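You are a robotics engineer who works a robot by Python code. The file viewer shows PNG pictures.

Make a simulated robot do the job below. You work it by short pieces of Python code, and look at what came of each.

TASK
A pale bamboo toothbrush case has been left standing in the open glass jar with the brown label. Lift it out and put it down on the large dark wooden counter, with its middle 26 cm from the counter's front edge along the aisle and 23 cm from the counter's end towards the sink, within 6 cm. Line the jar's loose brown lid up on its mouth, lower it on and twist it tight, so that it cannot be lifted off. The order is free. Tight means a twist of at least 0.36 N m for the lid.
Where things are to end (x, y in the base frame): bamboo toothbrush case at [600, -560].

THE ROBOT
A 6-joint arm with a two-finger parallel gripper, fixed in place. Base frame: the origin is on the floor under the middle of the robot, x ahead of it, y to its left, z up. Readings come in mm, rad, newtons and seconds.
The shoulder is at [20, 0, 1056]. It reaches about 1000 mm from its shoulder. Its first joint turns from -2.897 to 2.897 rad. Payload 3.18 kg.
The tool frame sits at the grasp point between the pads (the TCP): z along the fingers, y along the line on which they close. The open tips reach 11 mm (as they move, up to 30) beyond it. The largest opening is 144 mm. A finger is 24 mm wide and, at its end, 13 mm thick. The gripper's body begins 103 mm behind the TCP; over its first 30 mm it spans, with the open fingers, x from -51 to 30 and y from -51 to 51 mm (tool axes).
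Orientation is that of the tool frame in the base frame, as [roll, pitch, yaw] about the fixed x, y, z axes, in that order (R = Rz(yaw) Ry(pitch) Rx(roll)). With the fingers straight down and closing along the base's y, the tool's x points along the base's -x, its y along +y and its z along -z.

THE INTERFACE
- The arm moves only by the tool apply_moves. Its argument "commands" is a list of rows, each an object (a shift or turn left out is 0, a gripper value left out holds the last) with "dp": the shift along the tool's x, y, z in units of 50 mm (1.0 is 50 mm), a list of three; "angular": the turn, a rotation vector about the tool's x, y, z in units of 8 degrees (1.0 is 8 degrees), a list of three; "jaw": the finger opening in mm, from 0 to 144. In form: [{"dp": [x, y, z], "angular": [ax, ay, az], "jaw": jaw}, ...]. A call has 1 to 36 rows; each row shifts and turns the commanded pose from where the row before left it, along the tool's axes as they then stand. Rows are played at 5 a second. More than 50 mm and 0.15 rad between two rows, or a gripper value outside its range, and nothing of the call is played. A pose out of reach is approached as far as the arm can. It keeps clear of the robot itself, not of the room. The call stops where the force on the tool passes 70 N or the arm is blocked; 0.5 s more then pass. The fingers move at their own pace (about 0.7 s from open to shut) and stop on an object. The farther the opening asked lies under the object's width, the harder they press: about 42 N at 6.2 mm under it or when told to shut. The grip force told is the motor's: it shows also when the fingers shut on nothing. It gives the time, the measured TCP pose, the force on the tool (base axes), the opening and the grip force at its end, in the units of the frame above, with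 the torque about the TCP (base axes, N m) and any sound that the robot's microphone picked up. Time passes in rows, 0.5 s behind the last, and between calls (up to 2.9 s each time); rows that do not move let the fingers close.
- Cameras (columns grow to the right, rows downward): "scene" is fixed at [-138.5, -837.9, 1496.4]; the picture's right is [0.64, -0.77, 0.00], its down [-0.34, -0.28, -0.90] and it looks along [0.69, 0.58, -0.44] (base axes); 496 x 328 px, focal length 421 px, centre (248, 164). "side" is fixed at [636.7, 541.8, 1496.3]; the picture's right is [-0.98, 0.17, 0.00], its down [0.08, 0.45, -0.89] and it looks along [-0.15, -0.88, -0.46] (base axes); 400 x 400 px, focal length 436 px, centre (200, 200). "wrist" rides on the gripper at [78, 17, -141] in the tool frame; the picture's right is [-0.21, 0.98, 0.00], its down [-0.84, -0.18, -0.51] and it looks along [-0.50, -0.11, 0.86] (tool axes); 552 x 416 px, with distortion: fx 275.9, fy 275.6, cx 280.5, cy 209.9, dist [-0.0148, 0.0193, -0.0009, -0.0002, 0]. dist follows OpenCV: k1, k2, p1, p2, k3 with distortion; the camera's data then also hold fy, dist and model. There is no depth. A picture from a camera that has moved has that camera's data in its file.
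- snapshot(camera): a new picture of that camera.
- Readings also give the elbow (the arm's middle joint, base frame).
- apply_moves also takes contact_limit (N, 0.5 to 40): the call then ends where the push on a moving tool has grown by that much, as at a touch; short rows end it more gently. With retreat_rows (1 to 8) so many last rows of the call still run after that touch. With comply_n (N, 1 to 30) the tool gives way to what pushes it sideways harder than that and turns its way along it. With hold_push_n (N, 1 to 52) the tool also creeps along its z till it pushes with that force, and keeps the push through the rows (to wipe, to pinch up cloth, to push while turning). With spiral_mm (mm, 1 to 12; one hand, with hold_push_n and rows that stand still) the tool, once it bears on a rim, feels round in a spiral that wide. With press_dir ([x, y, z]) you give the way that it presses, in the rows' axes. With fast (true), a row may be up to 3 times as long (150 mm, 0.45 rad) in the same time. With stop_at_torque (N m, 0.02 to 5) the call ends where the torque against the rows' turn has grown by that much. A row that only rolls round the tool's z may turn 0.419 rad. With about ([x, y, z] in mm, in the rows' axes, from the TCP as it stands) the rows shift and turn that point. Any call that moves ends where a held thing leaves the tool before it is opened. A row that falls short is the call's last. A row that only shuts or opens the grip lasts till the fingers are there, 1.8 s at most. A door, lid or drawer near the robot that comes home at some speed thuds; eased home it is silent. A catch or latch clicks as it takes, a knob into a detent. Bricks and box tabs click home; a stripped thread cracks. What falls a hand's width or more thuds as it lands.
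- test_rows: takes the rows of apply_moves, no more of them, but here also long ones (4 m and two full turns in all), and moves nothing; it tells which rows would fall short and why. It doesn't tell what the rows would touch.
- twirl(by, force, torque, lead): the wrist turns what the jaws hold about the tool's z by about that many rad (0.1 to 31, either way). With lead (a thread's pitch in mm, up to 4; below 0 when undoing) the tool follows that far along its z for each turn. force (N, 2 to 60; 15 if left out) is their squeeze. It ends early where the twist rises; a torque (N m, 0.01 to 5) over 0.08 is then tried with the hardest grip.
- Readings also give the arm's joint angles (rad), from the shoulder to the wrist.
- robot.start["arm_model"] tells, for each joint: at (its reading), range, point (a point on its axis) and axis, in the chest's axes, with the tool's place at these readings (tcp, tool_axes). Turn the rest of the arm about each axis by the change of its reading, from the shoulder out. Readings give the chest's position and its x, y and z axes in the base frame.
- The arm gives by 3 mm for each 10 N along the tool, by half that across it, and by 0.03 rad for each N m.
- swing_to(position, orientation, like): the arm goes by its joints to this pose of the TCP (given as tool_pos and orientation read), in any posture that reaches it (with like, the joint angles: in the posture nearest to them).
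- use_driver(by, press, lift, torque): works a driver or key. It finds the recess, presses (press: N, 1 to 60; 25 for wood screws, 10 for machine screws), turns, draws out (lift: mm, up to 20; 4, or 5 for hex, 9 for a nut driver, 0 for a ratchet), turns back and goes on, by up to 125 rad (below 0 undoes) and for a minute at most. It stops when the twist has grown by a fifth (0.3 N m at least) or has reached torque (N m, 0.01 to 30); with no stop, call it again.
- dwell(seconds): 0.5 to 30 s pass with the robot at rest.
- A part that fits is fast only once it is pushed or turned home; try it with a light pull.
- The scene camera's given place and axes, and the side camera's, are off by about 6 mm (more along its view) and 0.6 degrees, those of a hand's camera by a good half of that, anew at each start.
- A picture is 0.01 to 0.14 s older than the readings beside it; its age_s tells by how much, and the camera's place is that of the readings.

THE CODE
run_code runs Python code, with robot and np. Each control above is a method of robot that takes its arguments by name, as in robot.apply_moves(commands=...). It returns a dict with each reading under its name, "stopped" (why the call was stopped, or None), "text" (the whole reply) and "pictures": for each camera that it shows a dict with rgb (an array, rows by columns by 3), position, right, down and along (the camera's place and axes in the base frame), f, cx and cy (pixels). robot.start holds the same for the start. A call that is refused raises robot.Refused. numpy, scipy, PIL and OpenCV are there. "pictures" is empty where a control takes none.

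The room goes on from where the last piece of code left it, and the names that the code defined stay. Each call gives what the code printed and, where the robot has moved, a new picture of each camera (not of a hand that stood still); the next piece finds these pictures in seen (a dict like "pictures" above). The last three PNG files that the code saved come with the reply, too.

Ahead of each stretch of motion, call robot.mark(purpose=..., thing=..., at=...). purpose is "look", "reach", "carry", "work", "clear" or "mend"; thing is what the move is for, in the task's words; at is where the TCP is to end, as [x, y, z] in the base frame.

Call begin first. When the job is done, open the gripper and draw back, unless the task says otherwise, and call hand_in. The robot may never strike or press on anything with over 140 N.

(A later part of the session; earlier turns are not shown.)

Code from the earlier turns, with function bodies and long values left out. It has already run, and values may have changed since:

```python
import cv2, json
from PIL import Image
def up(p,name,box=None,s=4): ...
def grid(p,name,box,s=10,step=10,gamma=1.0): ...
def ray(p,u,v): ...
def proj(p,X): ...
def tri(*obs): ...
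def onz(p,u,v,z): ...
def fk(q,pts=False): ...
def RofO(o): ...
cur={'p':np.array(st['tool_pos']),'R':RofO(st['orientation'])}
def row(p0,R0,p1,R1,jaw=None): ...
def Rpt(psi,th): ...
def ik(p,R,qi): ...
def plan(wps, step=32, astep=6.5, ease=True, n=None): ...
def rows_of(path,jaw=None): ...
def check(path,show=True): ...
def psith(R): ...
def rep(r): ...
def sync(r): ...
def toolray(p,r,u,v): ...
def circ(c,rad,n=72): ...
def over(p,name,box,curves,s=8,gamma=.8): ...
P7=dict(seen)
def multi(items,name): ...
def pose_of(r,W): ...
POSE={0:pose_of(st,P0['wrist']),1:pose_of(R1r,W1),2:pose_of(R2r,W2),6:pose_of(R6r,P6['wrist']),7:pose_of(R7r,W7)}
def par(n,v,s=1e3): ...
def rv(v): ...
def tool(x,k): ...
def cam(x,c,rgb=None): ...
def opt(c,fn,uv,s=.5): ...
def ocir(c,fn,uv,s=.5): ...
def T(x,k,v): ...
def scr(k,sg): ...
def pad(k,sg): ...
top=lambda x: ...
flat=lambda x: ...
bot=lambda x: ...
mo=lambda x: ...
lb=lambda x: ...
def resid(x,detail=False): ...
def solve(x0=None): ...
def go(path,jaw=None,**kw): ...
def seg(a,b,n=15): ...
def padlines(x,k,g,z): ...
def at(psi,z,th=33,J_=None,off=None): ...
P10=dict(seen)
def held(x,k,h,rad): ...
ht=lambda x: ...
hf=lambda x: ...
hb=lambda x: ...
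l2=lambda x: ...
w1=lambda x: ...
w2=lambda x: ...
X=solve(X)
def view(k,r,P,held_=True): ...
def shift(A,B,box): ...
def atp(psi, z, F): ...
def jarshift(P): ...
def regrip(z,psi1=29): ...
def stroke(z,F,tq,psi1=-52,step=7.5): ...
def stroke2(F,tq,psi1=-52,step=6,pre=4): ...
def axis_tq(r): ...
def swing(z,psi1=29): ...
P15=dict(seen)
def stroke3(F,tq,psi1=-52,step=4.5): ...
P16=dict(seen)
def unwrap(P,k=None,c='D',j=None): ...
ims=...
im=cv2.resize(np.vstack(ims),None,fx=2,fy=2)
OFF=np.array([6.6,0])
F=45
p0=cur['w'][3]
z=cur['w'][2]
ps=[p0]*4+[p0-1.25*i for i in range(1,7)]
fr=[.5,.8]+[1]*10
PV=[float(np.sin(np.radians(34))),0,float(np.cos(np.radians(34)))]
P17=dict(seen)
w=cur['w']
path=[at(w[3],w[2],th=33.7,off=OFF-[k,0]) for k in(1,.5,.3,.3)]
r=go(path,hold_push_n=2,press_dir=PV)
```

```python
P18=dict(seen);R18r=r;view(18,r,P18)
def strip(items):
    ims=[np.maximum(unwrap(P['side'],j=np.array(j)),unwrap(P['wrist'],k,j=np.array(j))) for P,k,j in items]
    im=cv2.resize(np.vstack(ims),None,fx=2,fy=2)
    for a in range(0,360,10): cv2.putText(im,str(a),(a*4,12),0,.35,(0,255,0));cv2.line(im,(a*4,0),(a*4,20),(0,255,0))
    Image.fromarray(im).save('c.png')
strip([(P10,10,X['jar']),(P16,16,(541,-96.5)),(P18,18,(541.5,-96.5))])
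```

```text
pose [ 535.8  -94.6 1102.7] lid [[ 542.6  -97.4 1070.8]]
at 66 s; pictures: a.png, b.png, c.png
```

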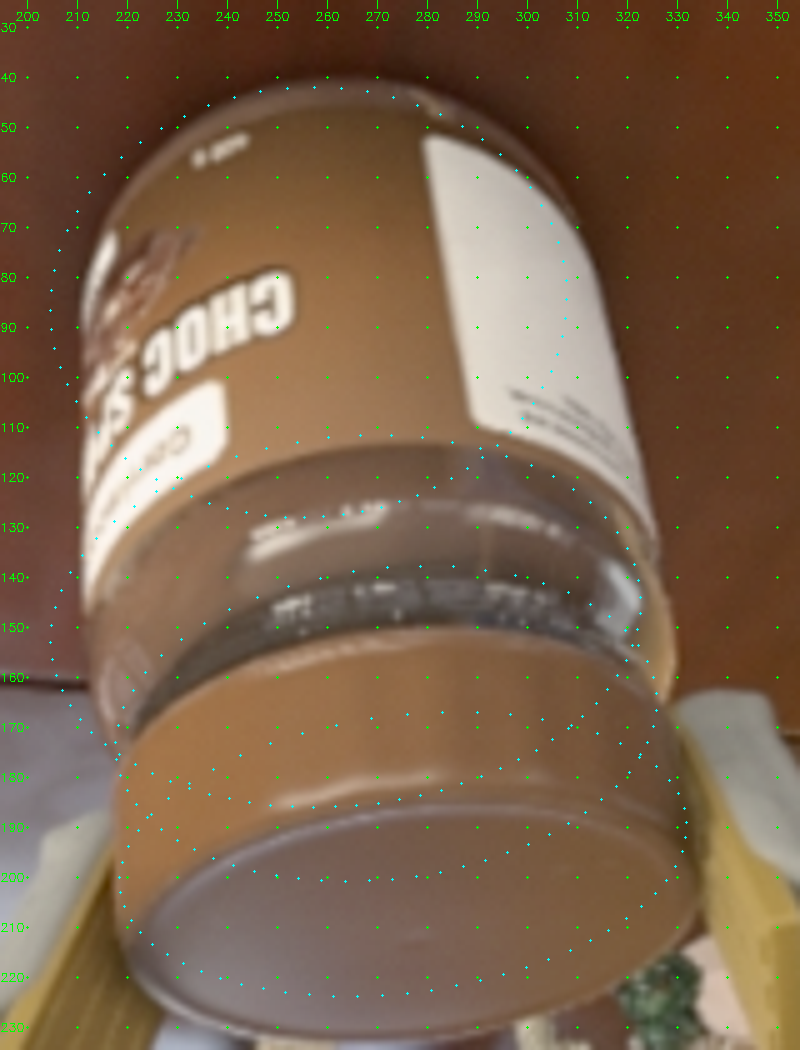

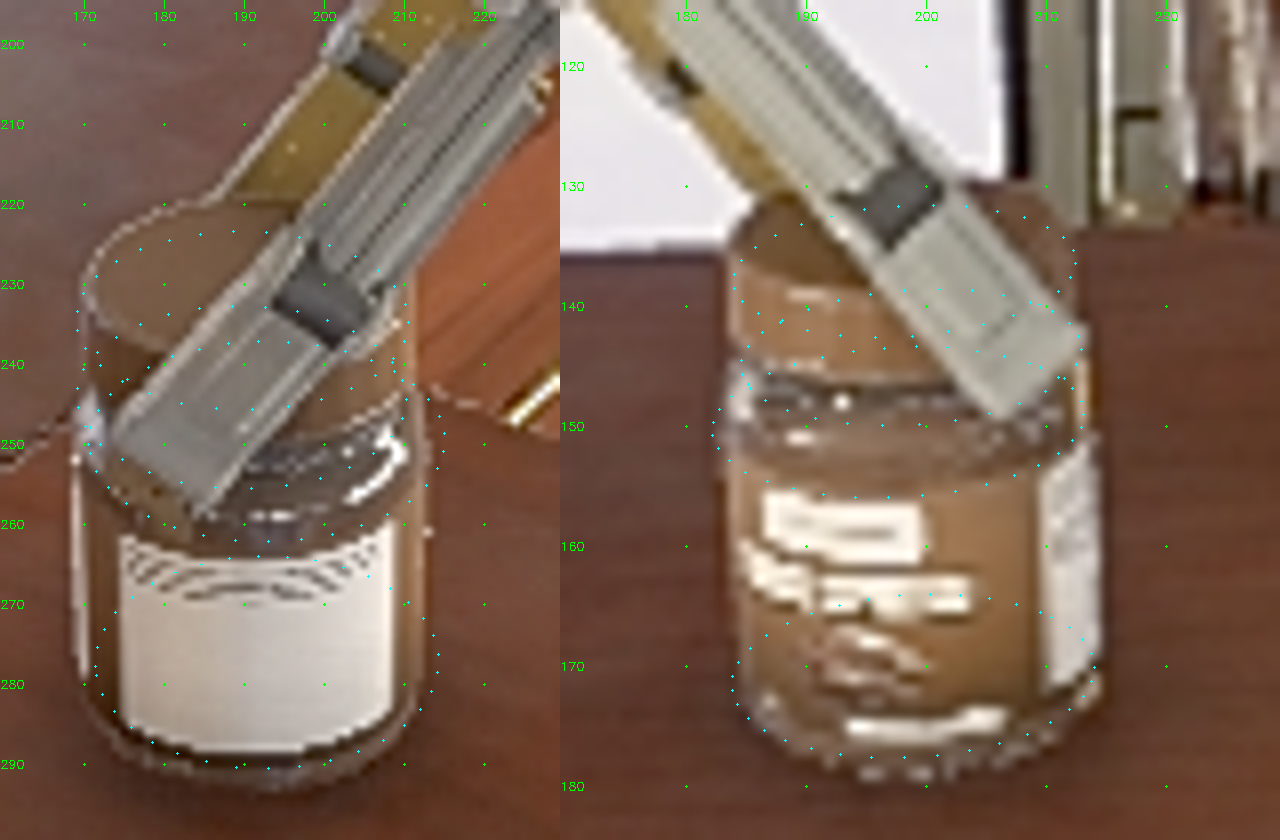

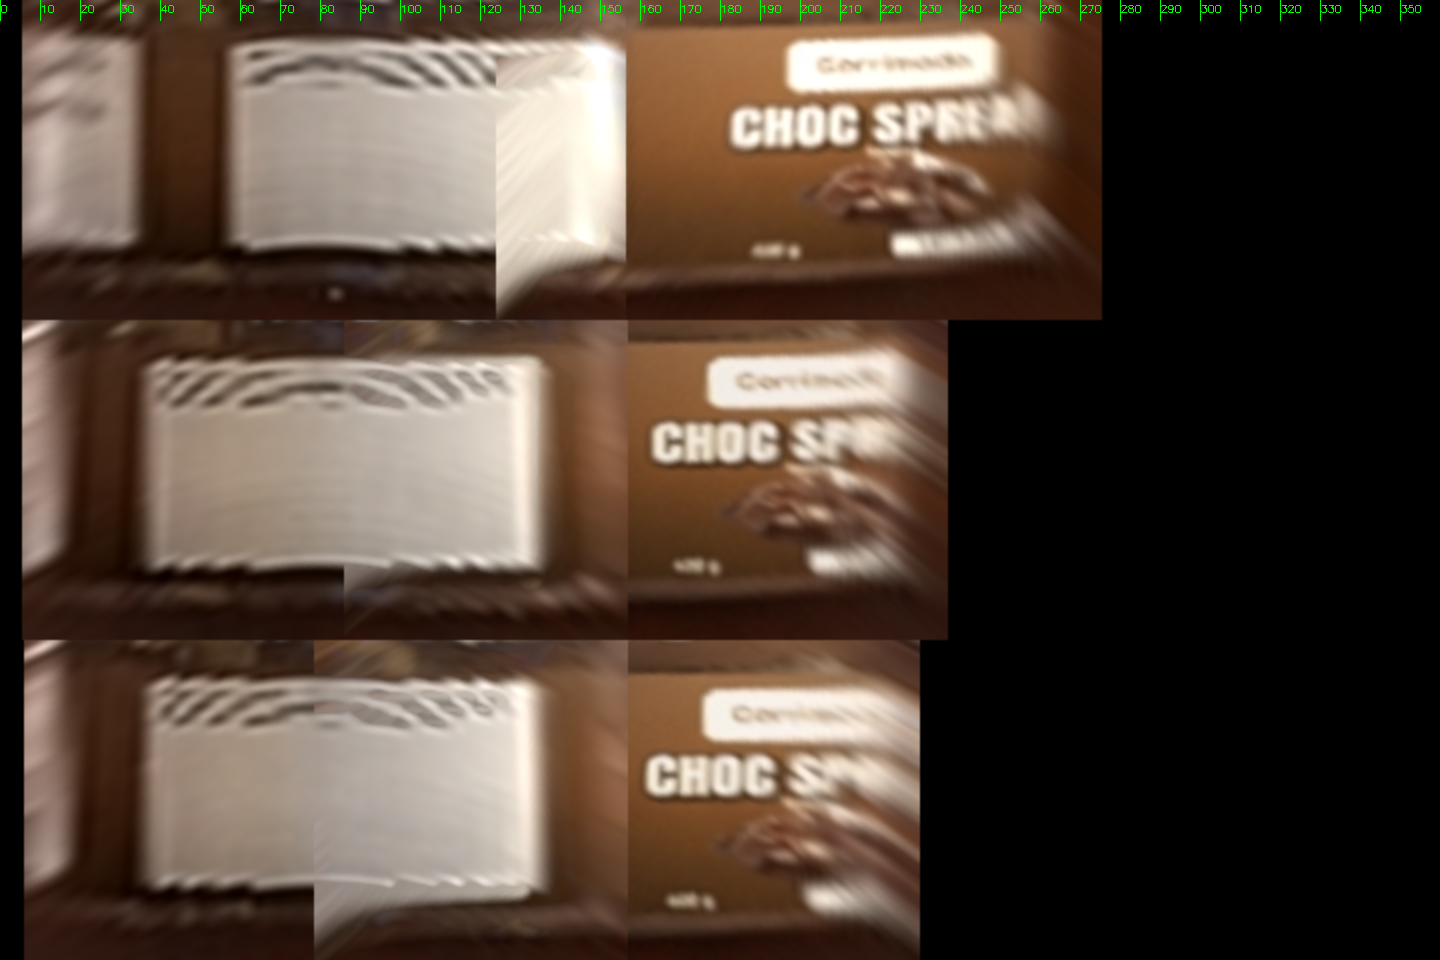

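```python
cur['p']=np.array([535.4,-94.2,1102.]);cur['w'][:3]=cur['p'];print(cur['w'])
J=np.array([538.,-98.2])
robot.mark(purpose='work',thing="jar's brown lid (light pull check, jar turned back)",at=at(12,1109)[:3].round().tolist())
w=cur['w']
path=np.vstack([[w[0],w[1],1105,w[3]+.4,34.3],[w[0],w[1],1108.5,w[3]+1,34.6],np.linspace([w[0],w[1],1110,w[3]+1,34.6],at(12,1109,34.6),7)[1:]]);path=np.vstack([path,path[-1],path[-1]])
r=go(path);print(r.get('mean force'))
```

```text
[ 535.4         -94.2        1102.          -19.40728371   33.7       ]
t 68.6 stop None pos [531.9, -99.7, 1108.3] psi/th/roll [12.49 34.38  0.12] F [0.1, 1.2, 0.0] T [0.02, 0.0, -0.02] w 72.1 g 41.5 q [0.351, 0.084, 0.0, 1.955, 0.529, 0.651, -0.918]
[0.12, -0.06, -0.27]
at 69 s; pictures: scene, wrist, side
```

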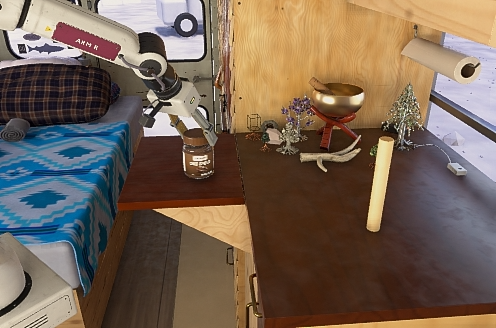

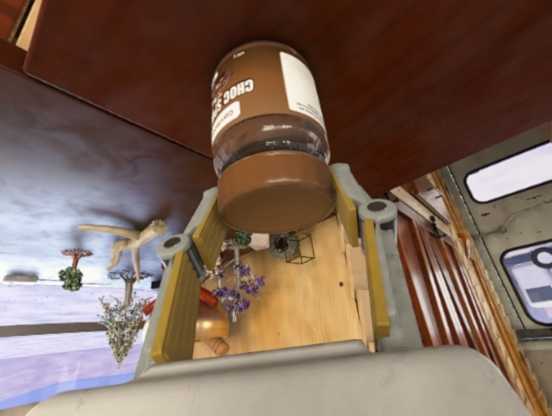

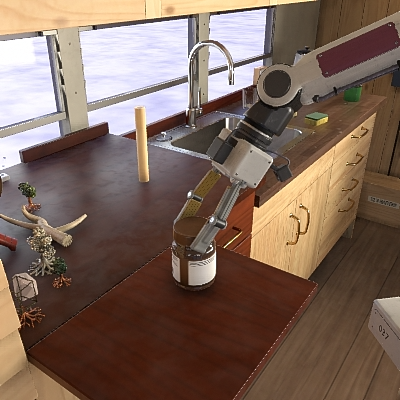

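```python
robot.mark(purpose='mend',thing="jar's brown lid",at=at(12,1112)[:3].round().tolist())
path=[at(12,z,34.6) for z in(1106,1104,1102.5,1102.3)]
r=go(path)
path=[at(12,1107,34),at(12,1112,33.5)]
rows=[{'jaw':83}]+rows_of(path)+[{},{'jaw':0}]
r=robot.apply_moves(commands=rows);rep(r)
w=path[-1];cur['p']=w[:3].copy();cur['R']=Rpt(w[3],w[4]);cur['w']=w
```

```text
t 70.2 stop None pos [530.9, -100.0, 1103.1] psi/th/roll [12.53 34.66  0.26] F [-1.4, 1.4, 0.9] T [0.03, -0.01, 0.05] w 72.1 g 41.0 q [0.353, 0.087, 0.0, 1.969, 0.548, 0.635, -0.941]
t 72.9 stop None pos [531.6, -101.3, 1111.7] psi/th/roll [12.55 33.52  0.12] F [0.1, 0.0, 0.1] T [-0.07, -0.05, 0.0] w 72.3 g 41.9 q [0.349, 0.086, 0.0, 1.936, 0.499, 0.674, -0.89]
at 73 s; pictures: scene, wrist, side
```

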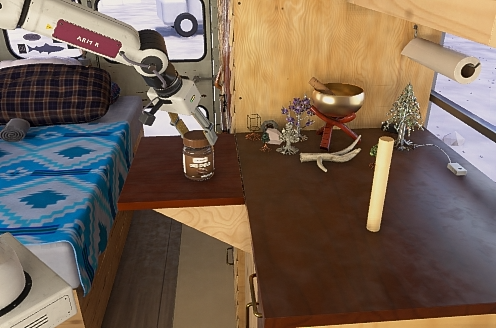

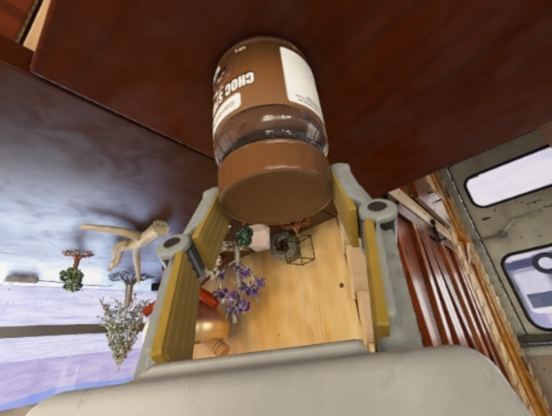

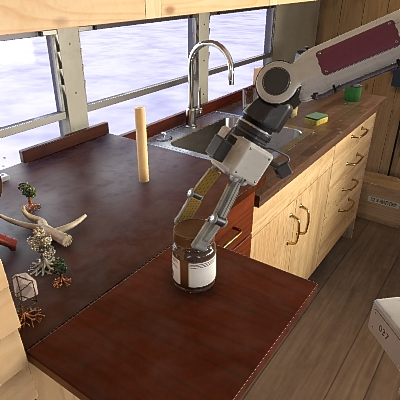

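```python
P19=dict(seen);R19r=r;view(19,r,P19);strip([(P10,10,X['jar']),(P19,19,(538,-98.2))])
```

```text
pose [ 531.3 -101.5 1111.7] lid [[ 538.  -100.4 1079.7]]
at 73 s; pictures: a.png, b.png, c.png
```

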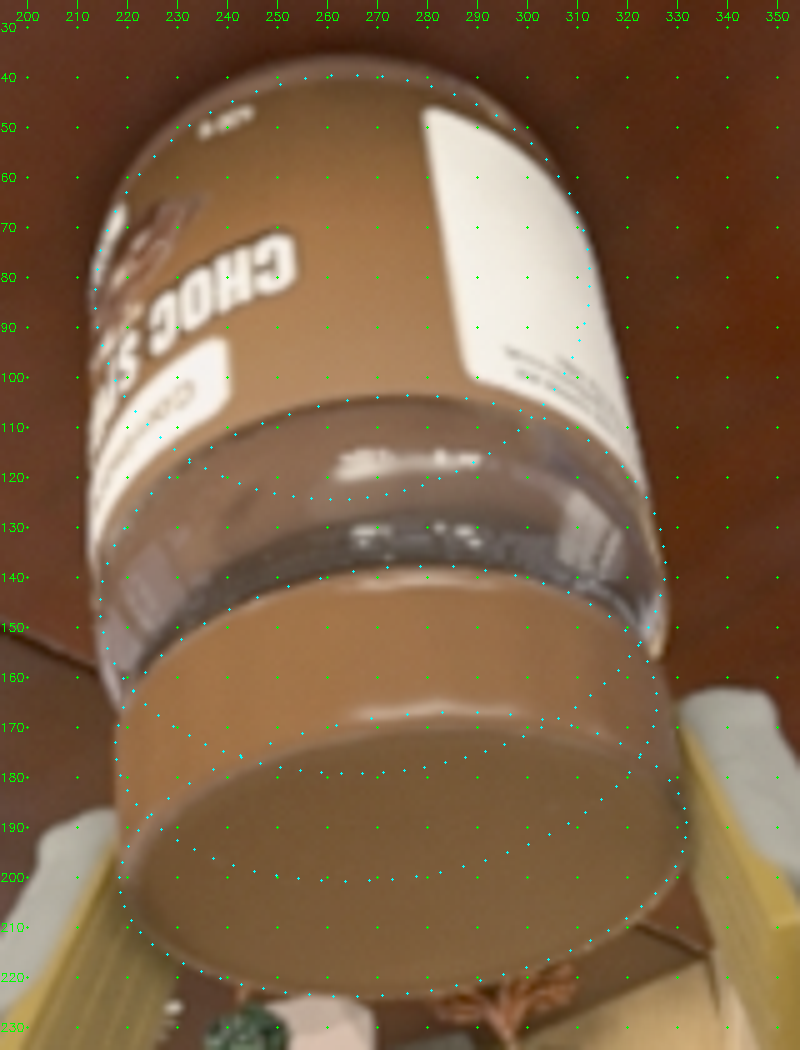

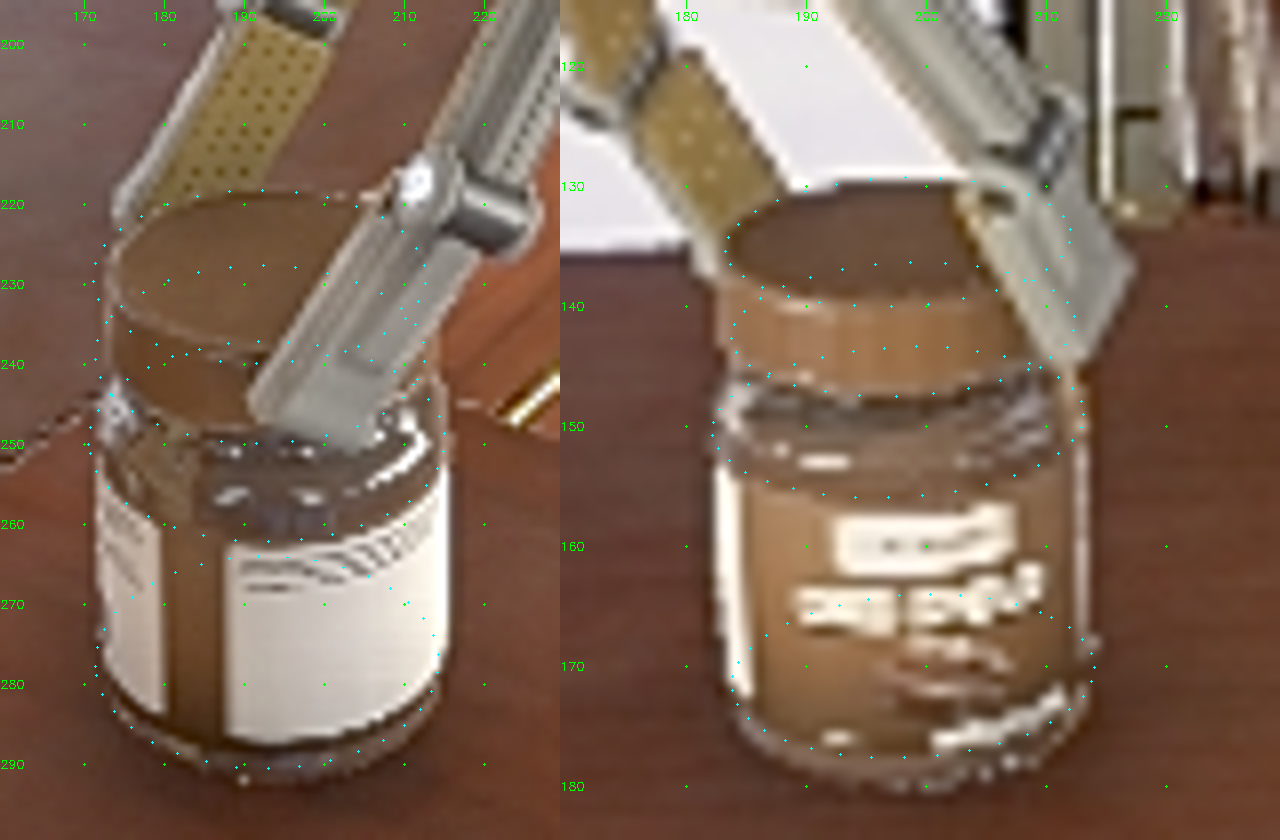

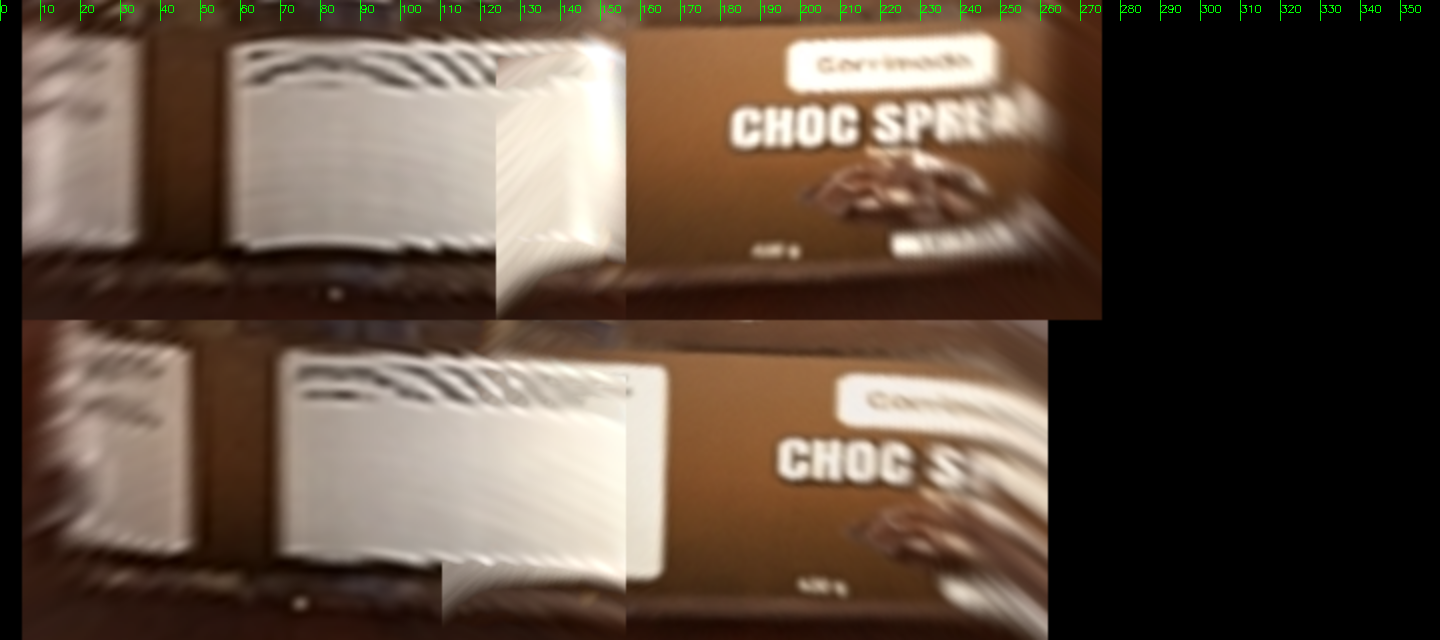

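```python
F=33;p0=cur['w'][3];z=cur['w'][2]
ps=[p0]*4+[p0-1.5*i for i in range(1,9)];fr=[.5,.8]+[1]*12
path=[at(p,z,th=33.5-.8*f,off=OFF-[.035*F*f,0]) for p,f in zip(ps,fr)]
PV=[float(np.sin(np.radians(33))),0,float(np.cos(np.radians(33)))]
robot.mark(purpose='work',thing="jar's brown lid",at=path[-1][:3].round().tolist())
r=go(path,hold_push_n=F,press_dir=PV,stop_at_torque=.8);print(r['text'],axis_tq(r))
```

```text
t 76.1 stop None pos [536.1, -100.3, 1110.9] psi/th/roll [ 1.01 34.21 -0.5 ] F [3.0, 2.1, 33.0] T [-0.28, -0.07, 0.34] w 72.3 g 40.9 q [0.271, 0.059, 0.0, 1.974, 0.297, 0.552, -0.501]
clock: 76.1
tool_pos: [536.1, -100.3, 1110.9]
orientation: [-3.131, 0.597, -3.118]
wrist_force: [3.0, 2.1, 33.0]
ft_torque: [-0.28, -0.07, 0.34]
width: 72.3
gripper_force: 40.9
joint angles: [0.271, 0.059, 0.0, 1.974, 0.297, 0.552, -0.501]
elbow: [78.1, -17.7, 1446.6]
joints allow a turn about the tool's z of: [3.491, -2.443]
chest position: [-0.2, 0.5, 1056.4]
chest axes: [[1.0, 0.0, 0.0004], [0.0, 1.0, -0.0001], [-0.0004, 0.0001, 1.0]] 0.342
at 76 s; pictures: scene, wrist, side
```

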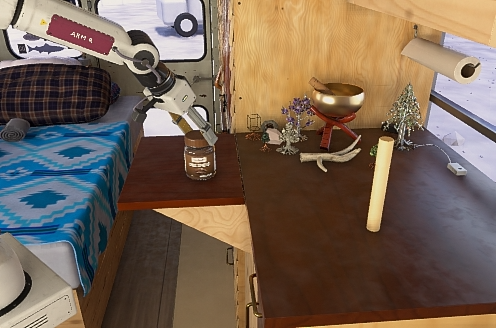

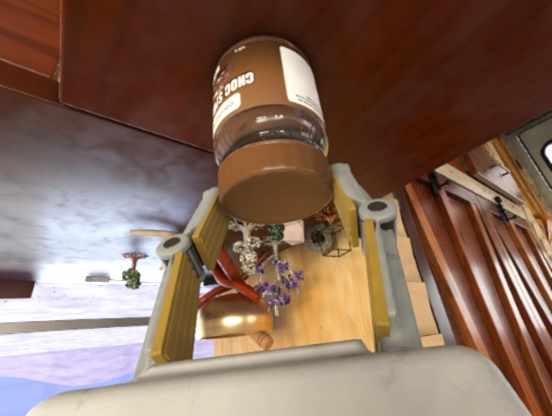

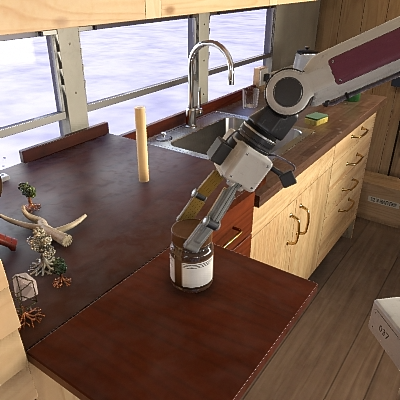

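```python
P20=dict(seen);R20r=r;POSE[20]=pose_of(r,P20['wrist'])
s=robot.snapshot(camera='wrist');print(s['text'])
r=robot.dwell(seconds=.5);rep(r);print(r['text'])
strip([(P10,10,X['jar']),(P19,19,(537,-100)),(P20,20,(541.5,-100))])
multi([(P19['wrist'],(200,25,345,235),4),(P20['wrist'],(200,25,345,235),4)],'a.png')
```

```text
taken
t 76.6 stop None pos [536.1, -100.3, 1110.8] psi/th/roll [ 0.84 34.09 -0.5 ] F [2.6, 2.2, 32.9] T [-0.27, -0.04, 0.25] w 72.3 g 42.0 q [0.271, 0.059, 0.0, 1.974, 0.293, 0.55, -0.494]
clock: 76.6
tool_pos: [536.1, -100.3, 1110.8]
orientation: [-3.131, 0.595, -3.121]
wrist_force: [2.6, 2.2, 32.9]
mean force: [3.42, 2.11, 33.29]
ft_torque: [-0.27, -0.04, 0.25]
width: 72.3
gripper_force: 42.0
joint angles: [0.271, 0.059, 0.0, 1.974, 0.293, 0.55, -0.494]
elbow: [78.1, -17.7, 1446.6]
chest position: [-0.2, 0.5, 1056.4]
chest axes: [[1.0, 0.0, 0.0004], [0.0, 1.0, -0.0002], [-0.0004, 0.0002, 1.0]]
at 77 s; pictures: scene, wrist, side, c.png, t.png, a.png
```

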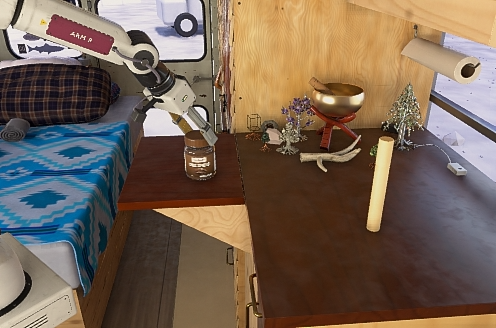

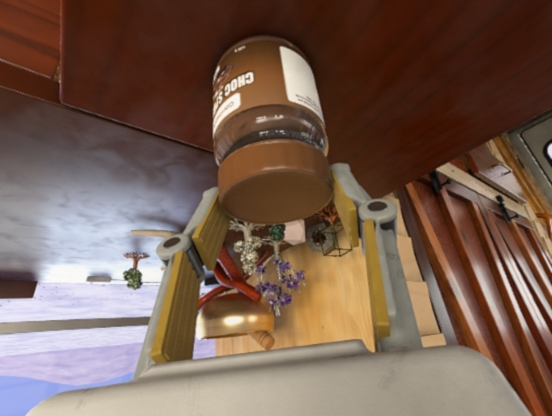

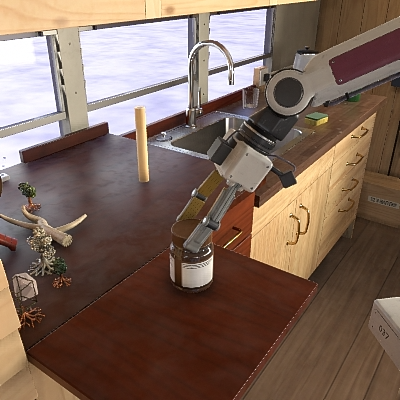

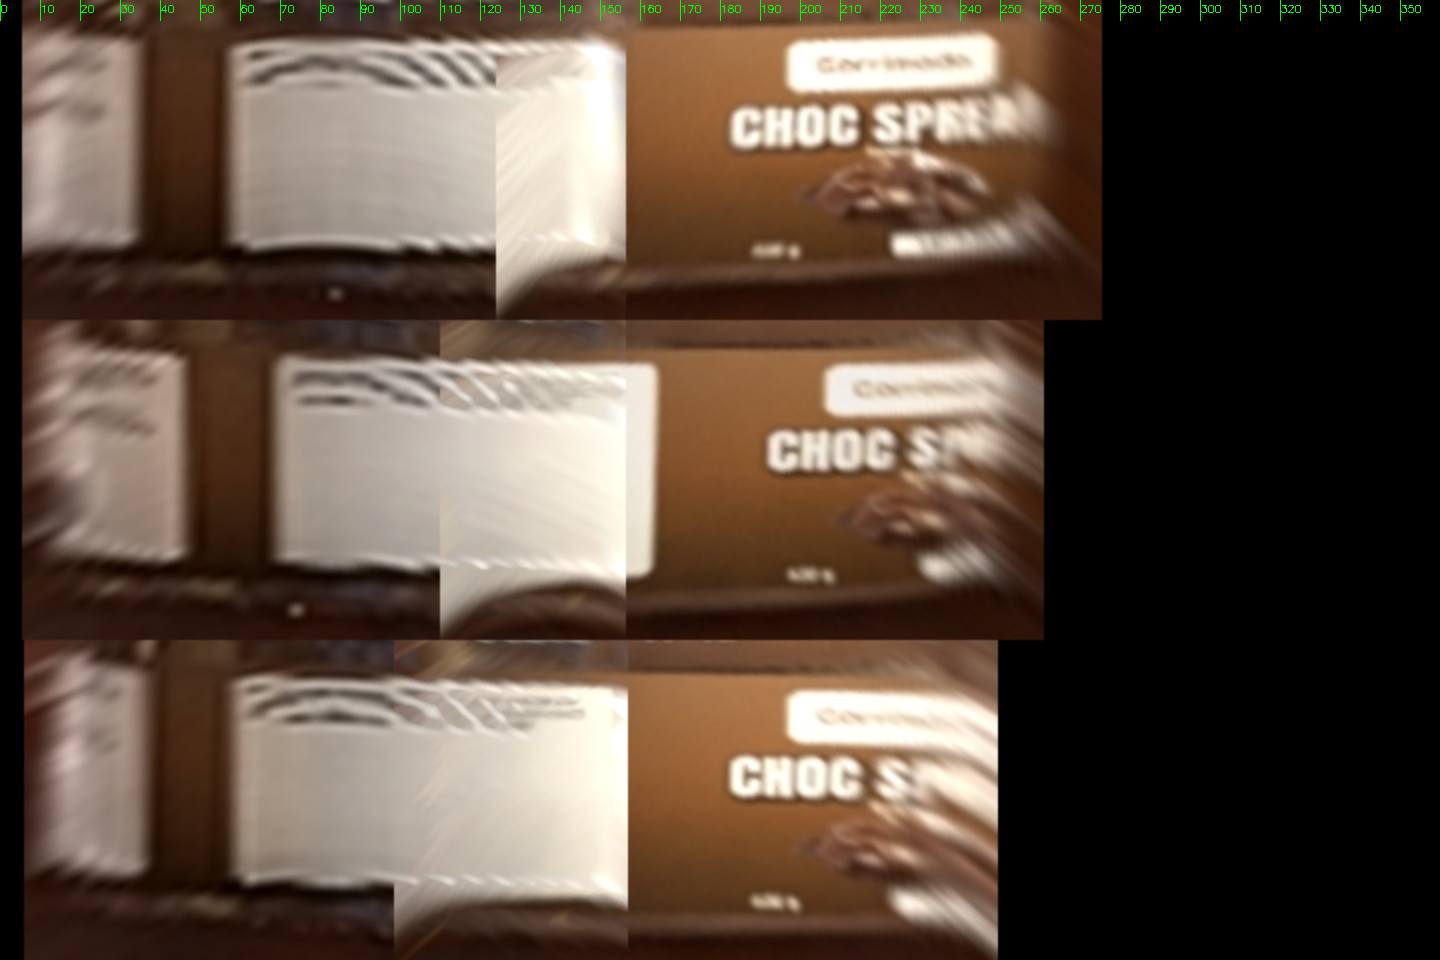

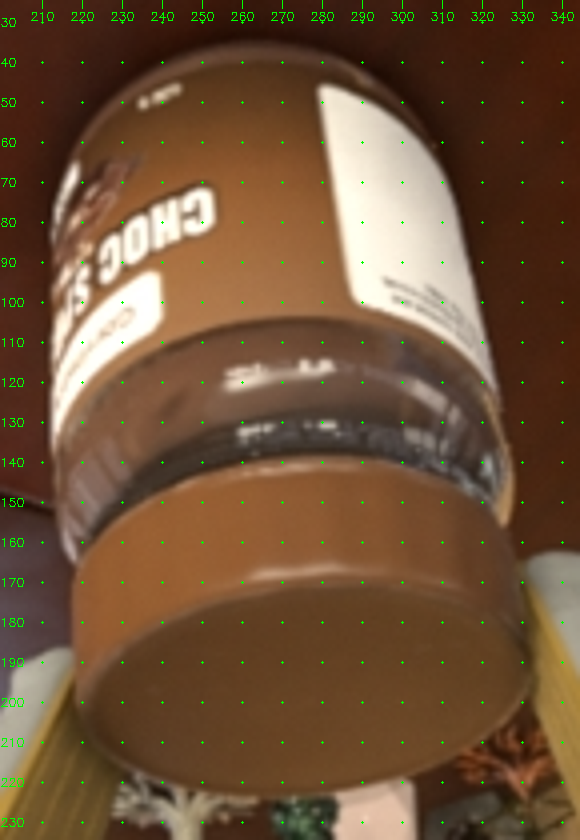

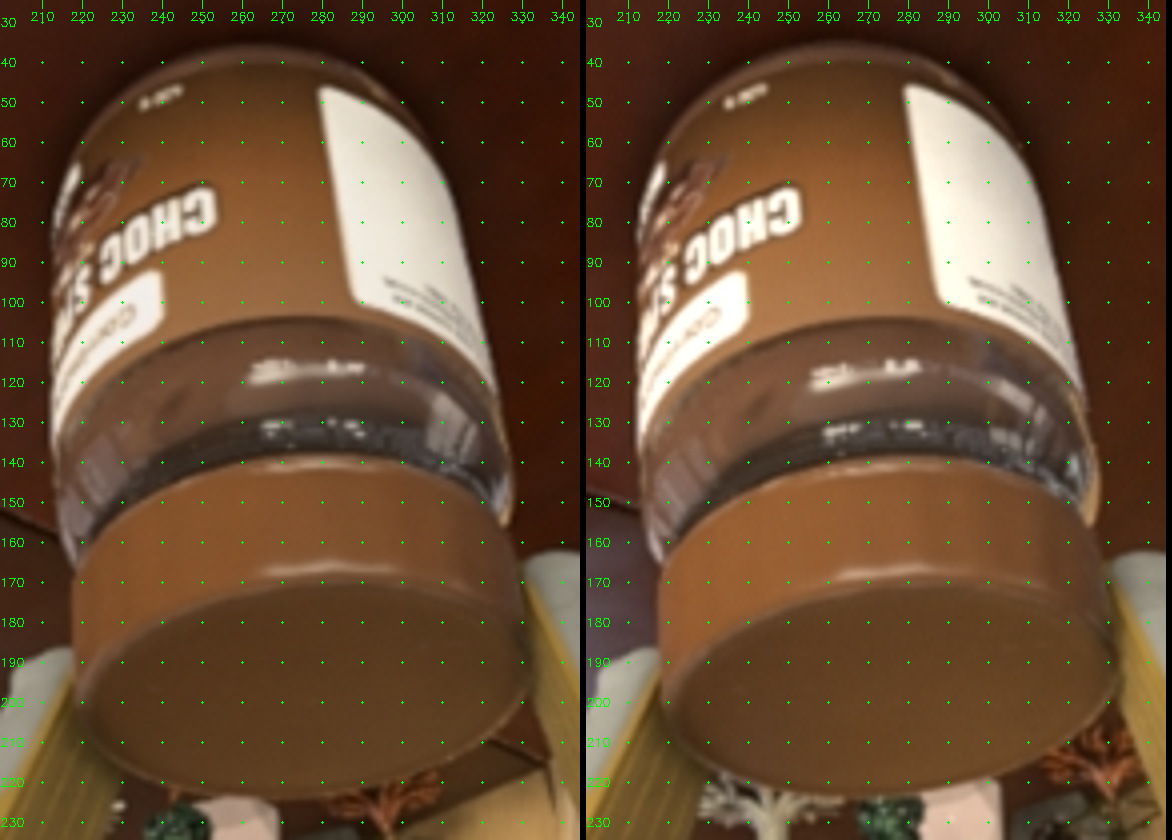

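```python
p0=cur['w'][3];z=cur['w'][2]
ps=[p0]*3+[p0-2.5*i for i in range(1,6)]
path=[at(p,z,th=32.7,off=OFF-[.035*33,0]) for p in ps]
r=go(path,hold_push_n=38,press_dir=PV,stop_at_torque=.23);print(r['text'],axis_tq(r))
```

```text
t 78.1 stop stopped in row 6: the torque grew by the amount asked; the commanded pose is now the measured one pos [536.0, -100.4, 1110.8] psi/th/roll [-0.25 34.32 -0.31] F [0.2, 0.0, 1.0] T [-0.04, 0.0, -0.1] w 72.3 g 41.8 q [0.265, 0.056, 0.0, 1.981, 0.276, 0.539, -0.459]
clock: 78.1
tool_pos: [536.0, -100.4, 1110.8]
orientation: [-3.135, 0.599, 3.141]
wrist_force: [0.2, 0.0, 1.0]
ft_torque: [-0.04, 0.0, -0.1]
width: 72.3
gripper_force: 41.8
joint angles: [0.265, 0.056, 0.0, 1.981, 0.276, 0.539, -0.459]
elbow: [78.9, -16.9, 1447.2]
joints allow a turn about the tool's z of: [3.491, -2.443]
chest position: [0.1, 0.4, 1056.4]
chest axes: [[1.0, 0.0, 0.0], [0.0, 1.0, 0.0], [0.0, 0.0, 1.0]]
stopped in row 6: the torque grew by the amount asked; the commanded pose is now the measured one -0.1
at 78 s; pictures: scene, wrist, side
```

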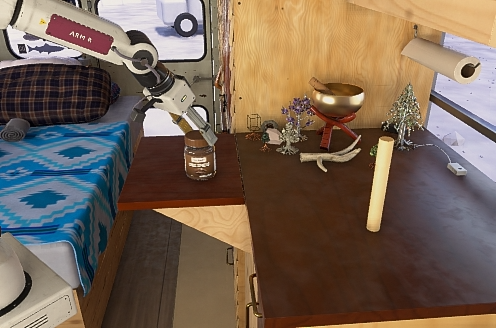

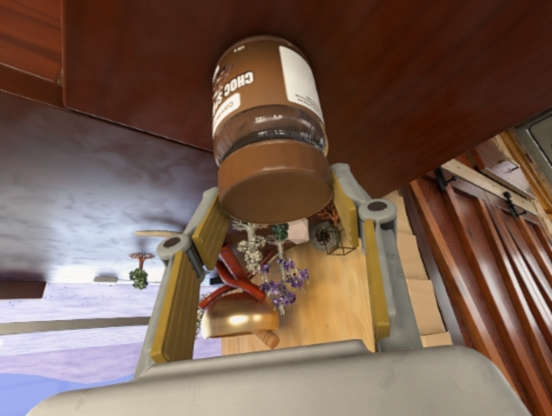

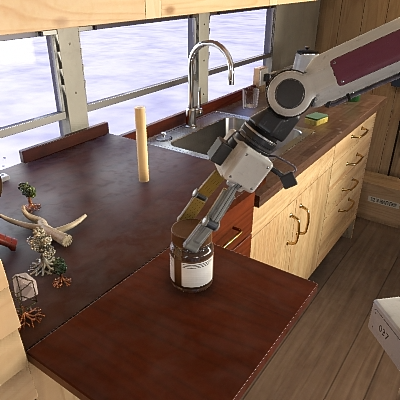

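```python
P21=dict(seen);R21r=r;POSE[21]=pose_of(r,P21['wrist'])
for A,B in[(P19,P20),(P20,P21),(P19,P21)]:
    print('label in hand view',shift(A['wrist'],B['wrist'],(222,42,305,100)))
strip([(P10,10,X['jar']),(P21,21,(541.5,-100.3))])
```

```text
label in hand view (array([-0.15, -0.14]), 0.994)
label in hand view (array([-0.4 , -0.07]), 0.998)
label in hand view (array([-0.52, -0.22]), 0.991)
at 78 s; pictures: c.png
```

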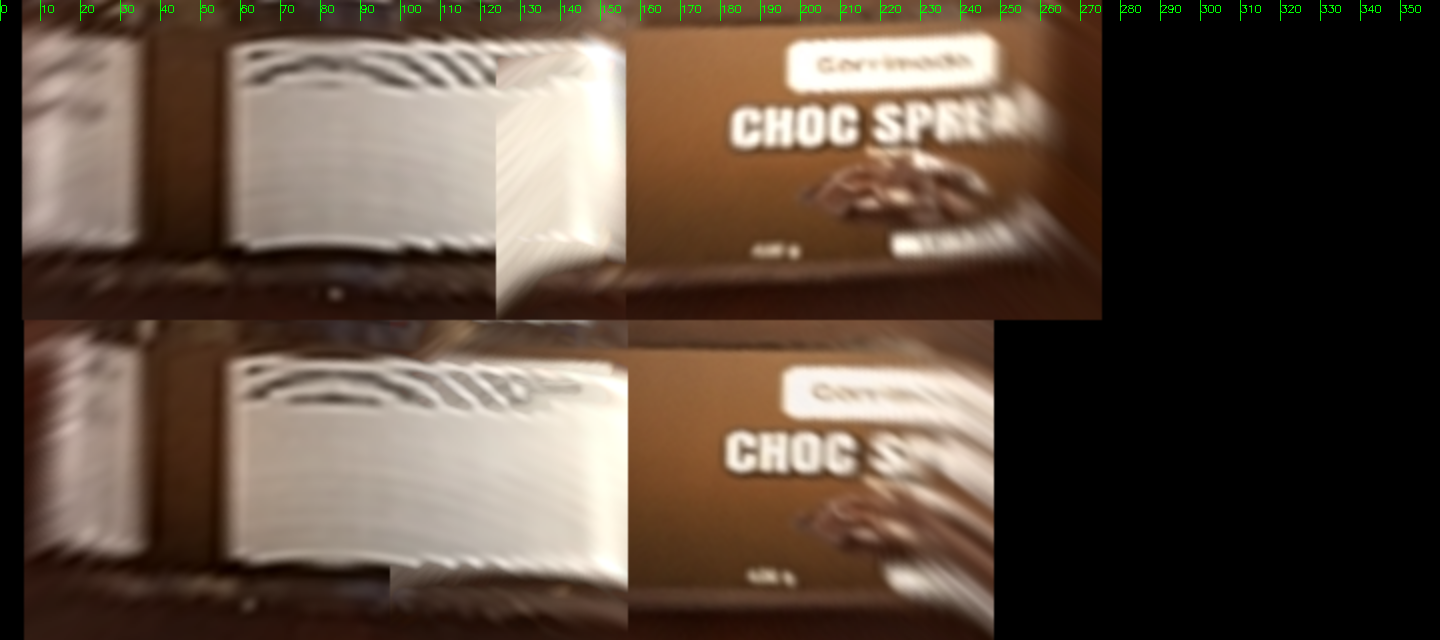

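```python
sync(r)
robot.mark(purpose='clear',thing="jar's brown lid",at=[430,-85,1220])
path=plan([(508,-100,1160,0,35),(430,-85,1220,-4,40)],step=25);check(path,False)
r=robot.apply_moves(commands=[{'jaw':104}]+rows_of(path));rep(r)
```

```text
t 81.0 stop None pos [429.4, -86.0, 1219.6] psi/th/roll [-3.72 40.05 -0.03] F [-0.3, 0.0, 0.7] T [0.0, 0.01, -0.03] w 104.2 g 0.0 q [0.304, -0.323, 0.0, 2.063, 0.23, 0.73, -0.358]
at 81 s; pictures: scene, wrist, side
```

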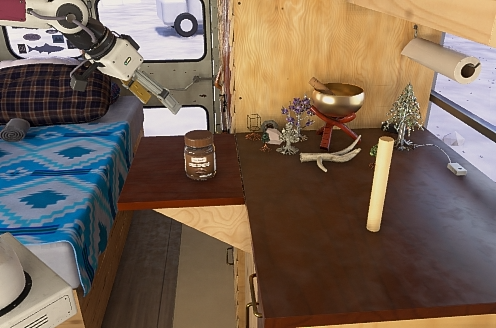

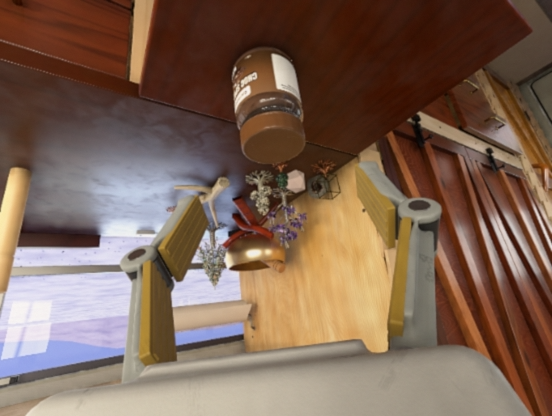

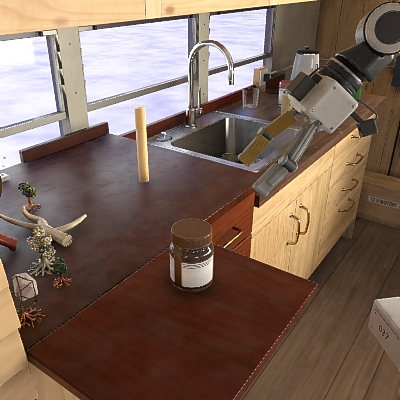

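```python
PF=dict(seen)
print('case moved px',shift(P7['scene'],PF['scene'],(360,165,400,238)),shift(P7['side'],PF['side'],(130,140,155,188)),'case at',X['ct2'].round())
jarshift(PF)
multi([(PF['side'],(125,95,235,305),5),(PF['scene'],(170,115,230,190),9)],'a.png')
```

```text
case moved px (array([-0.,  0.]), 1.0) (array([ 0.  , -0.01]), 0.999) case at [ 599. -559. 1192.]
jar shift (array([-2.06, -0.77]), 0.965) (array([ 1.24, -0.08]), 0.949)
at 81 s; pictures: t.png, a.png
```

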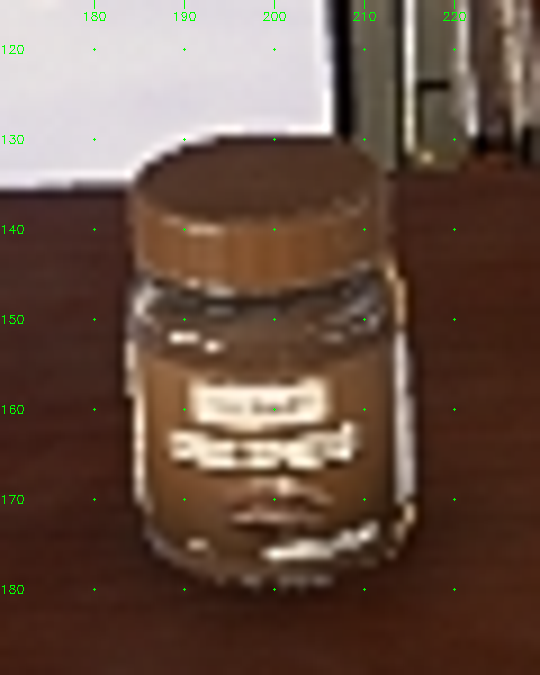

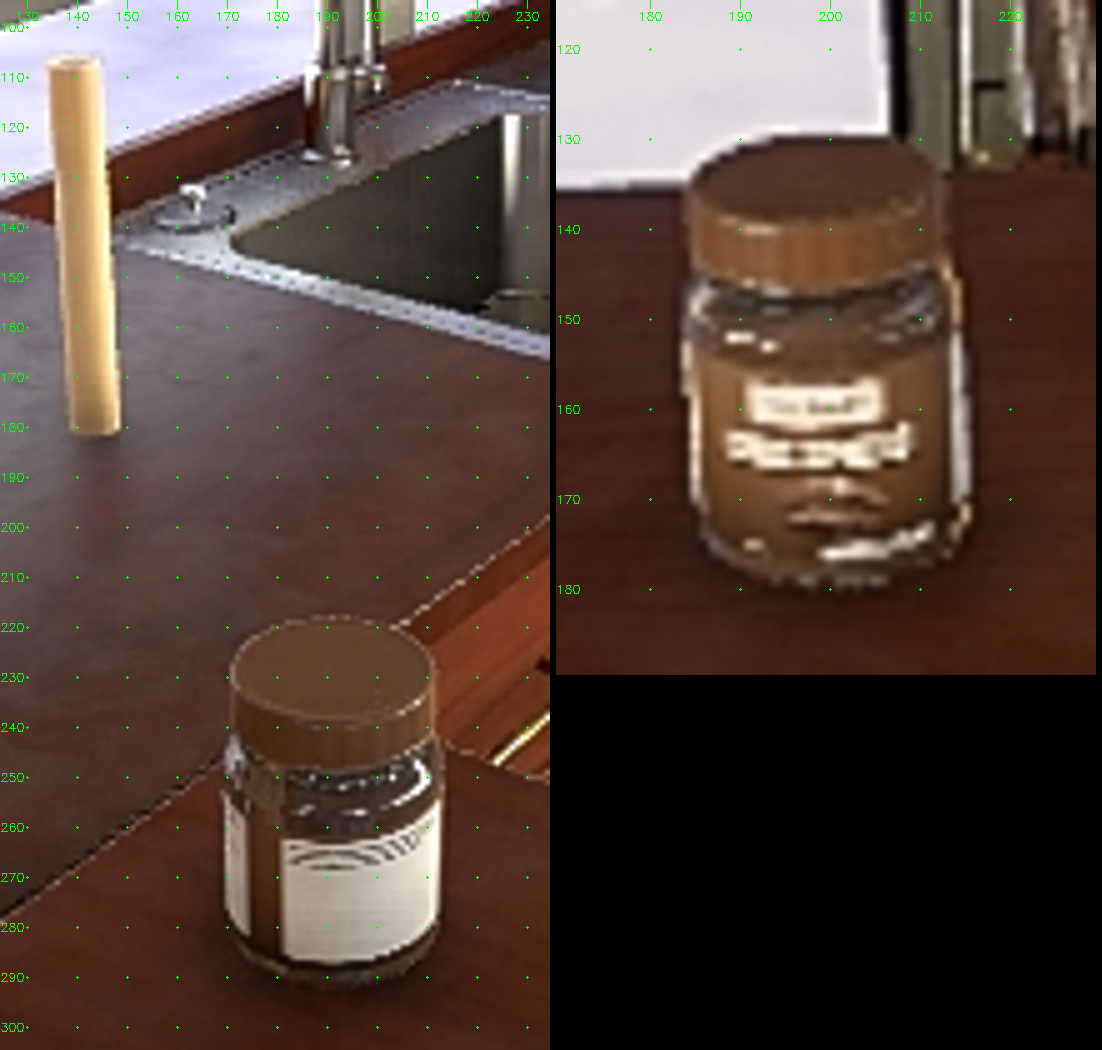

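Request:
hand_in()

```text
Handed in.
```

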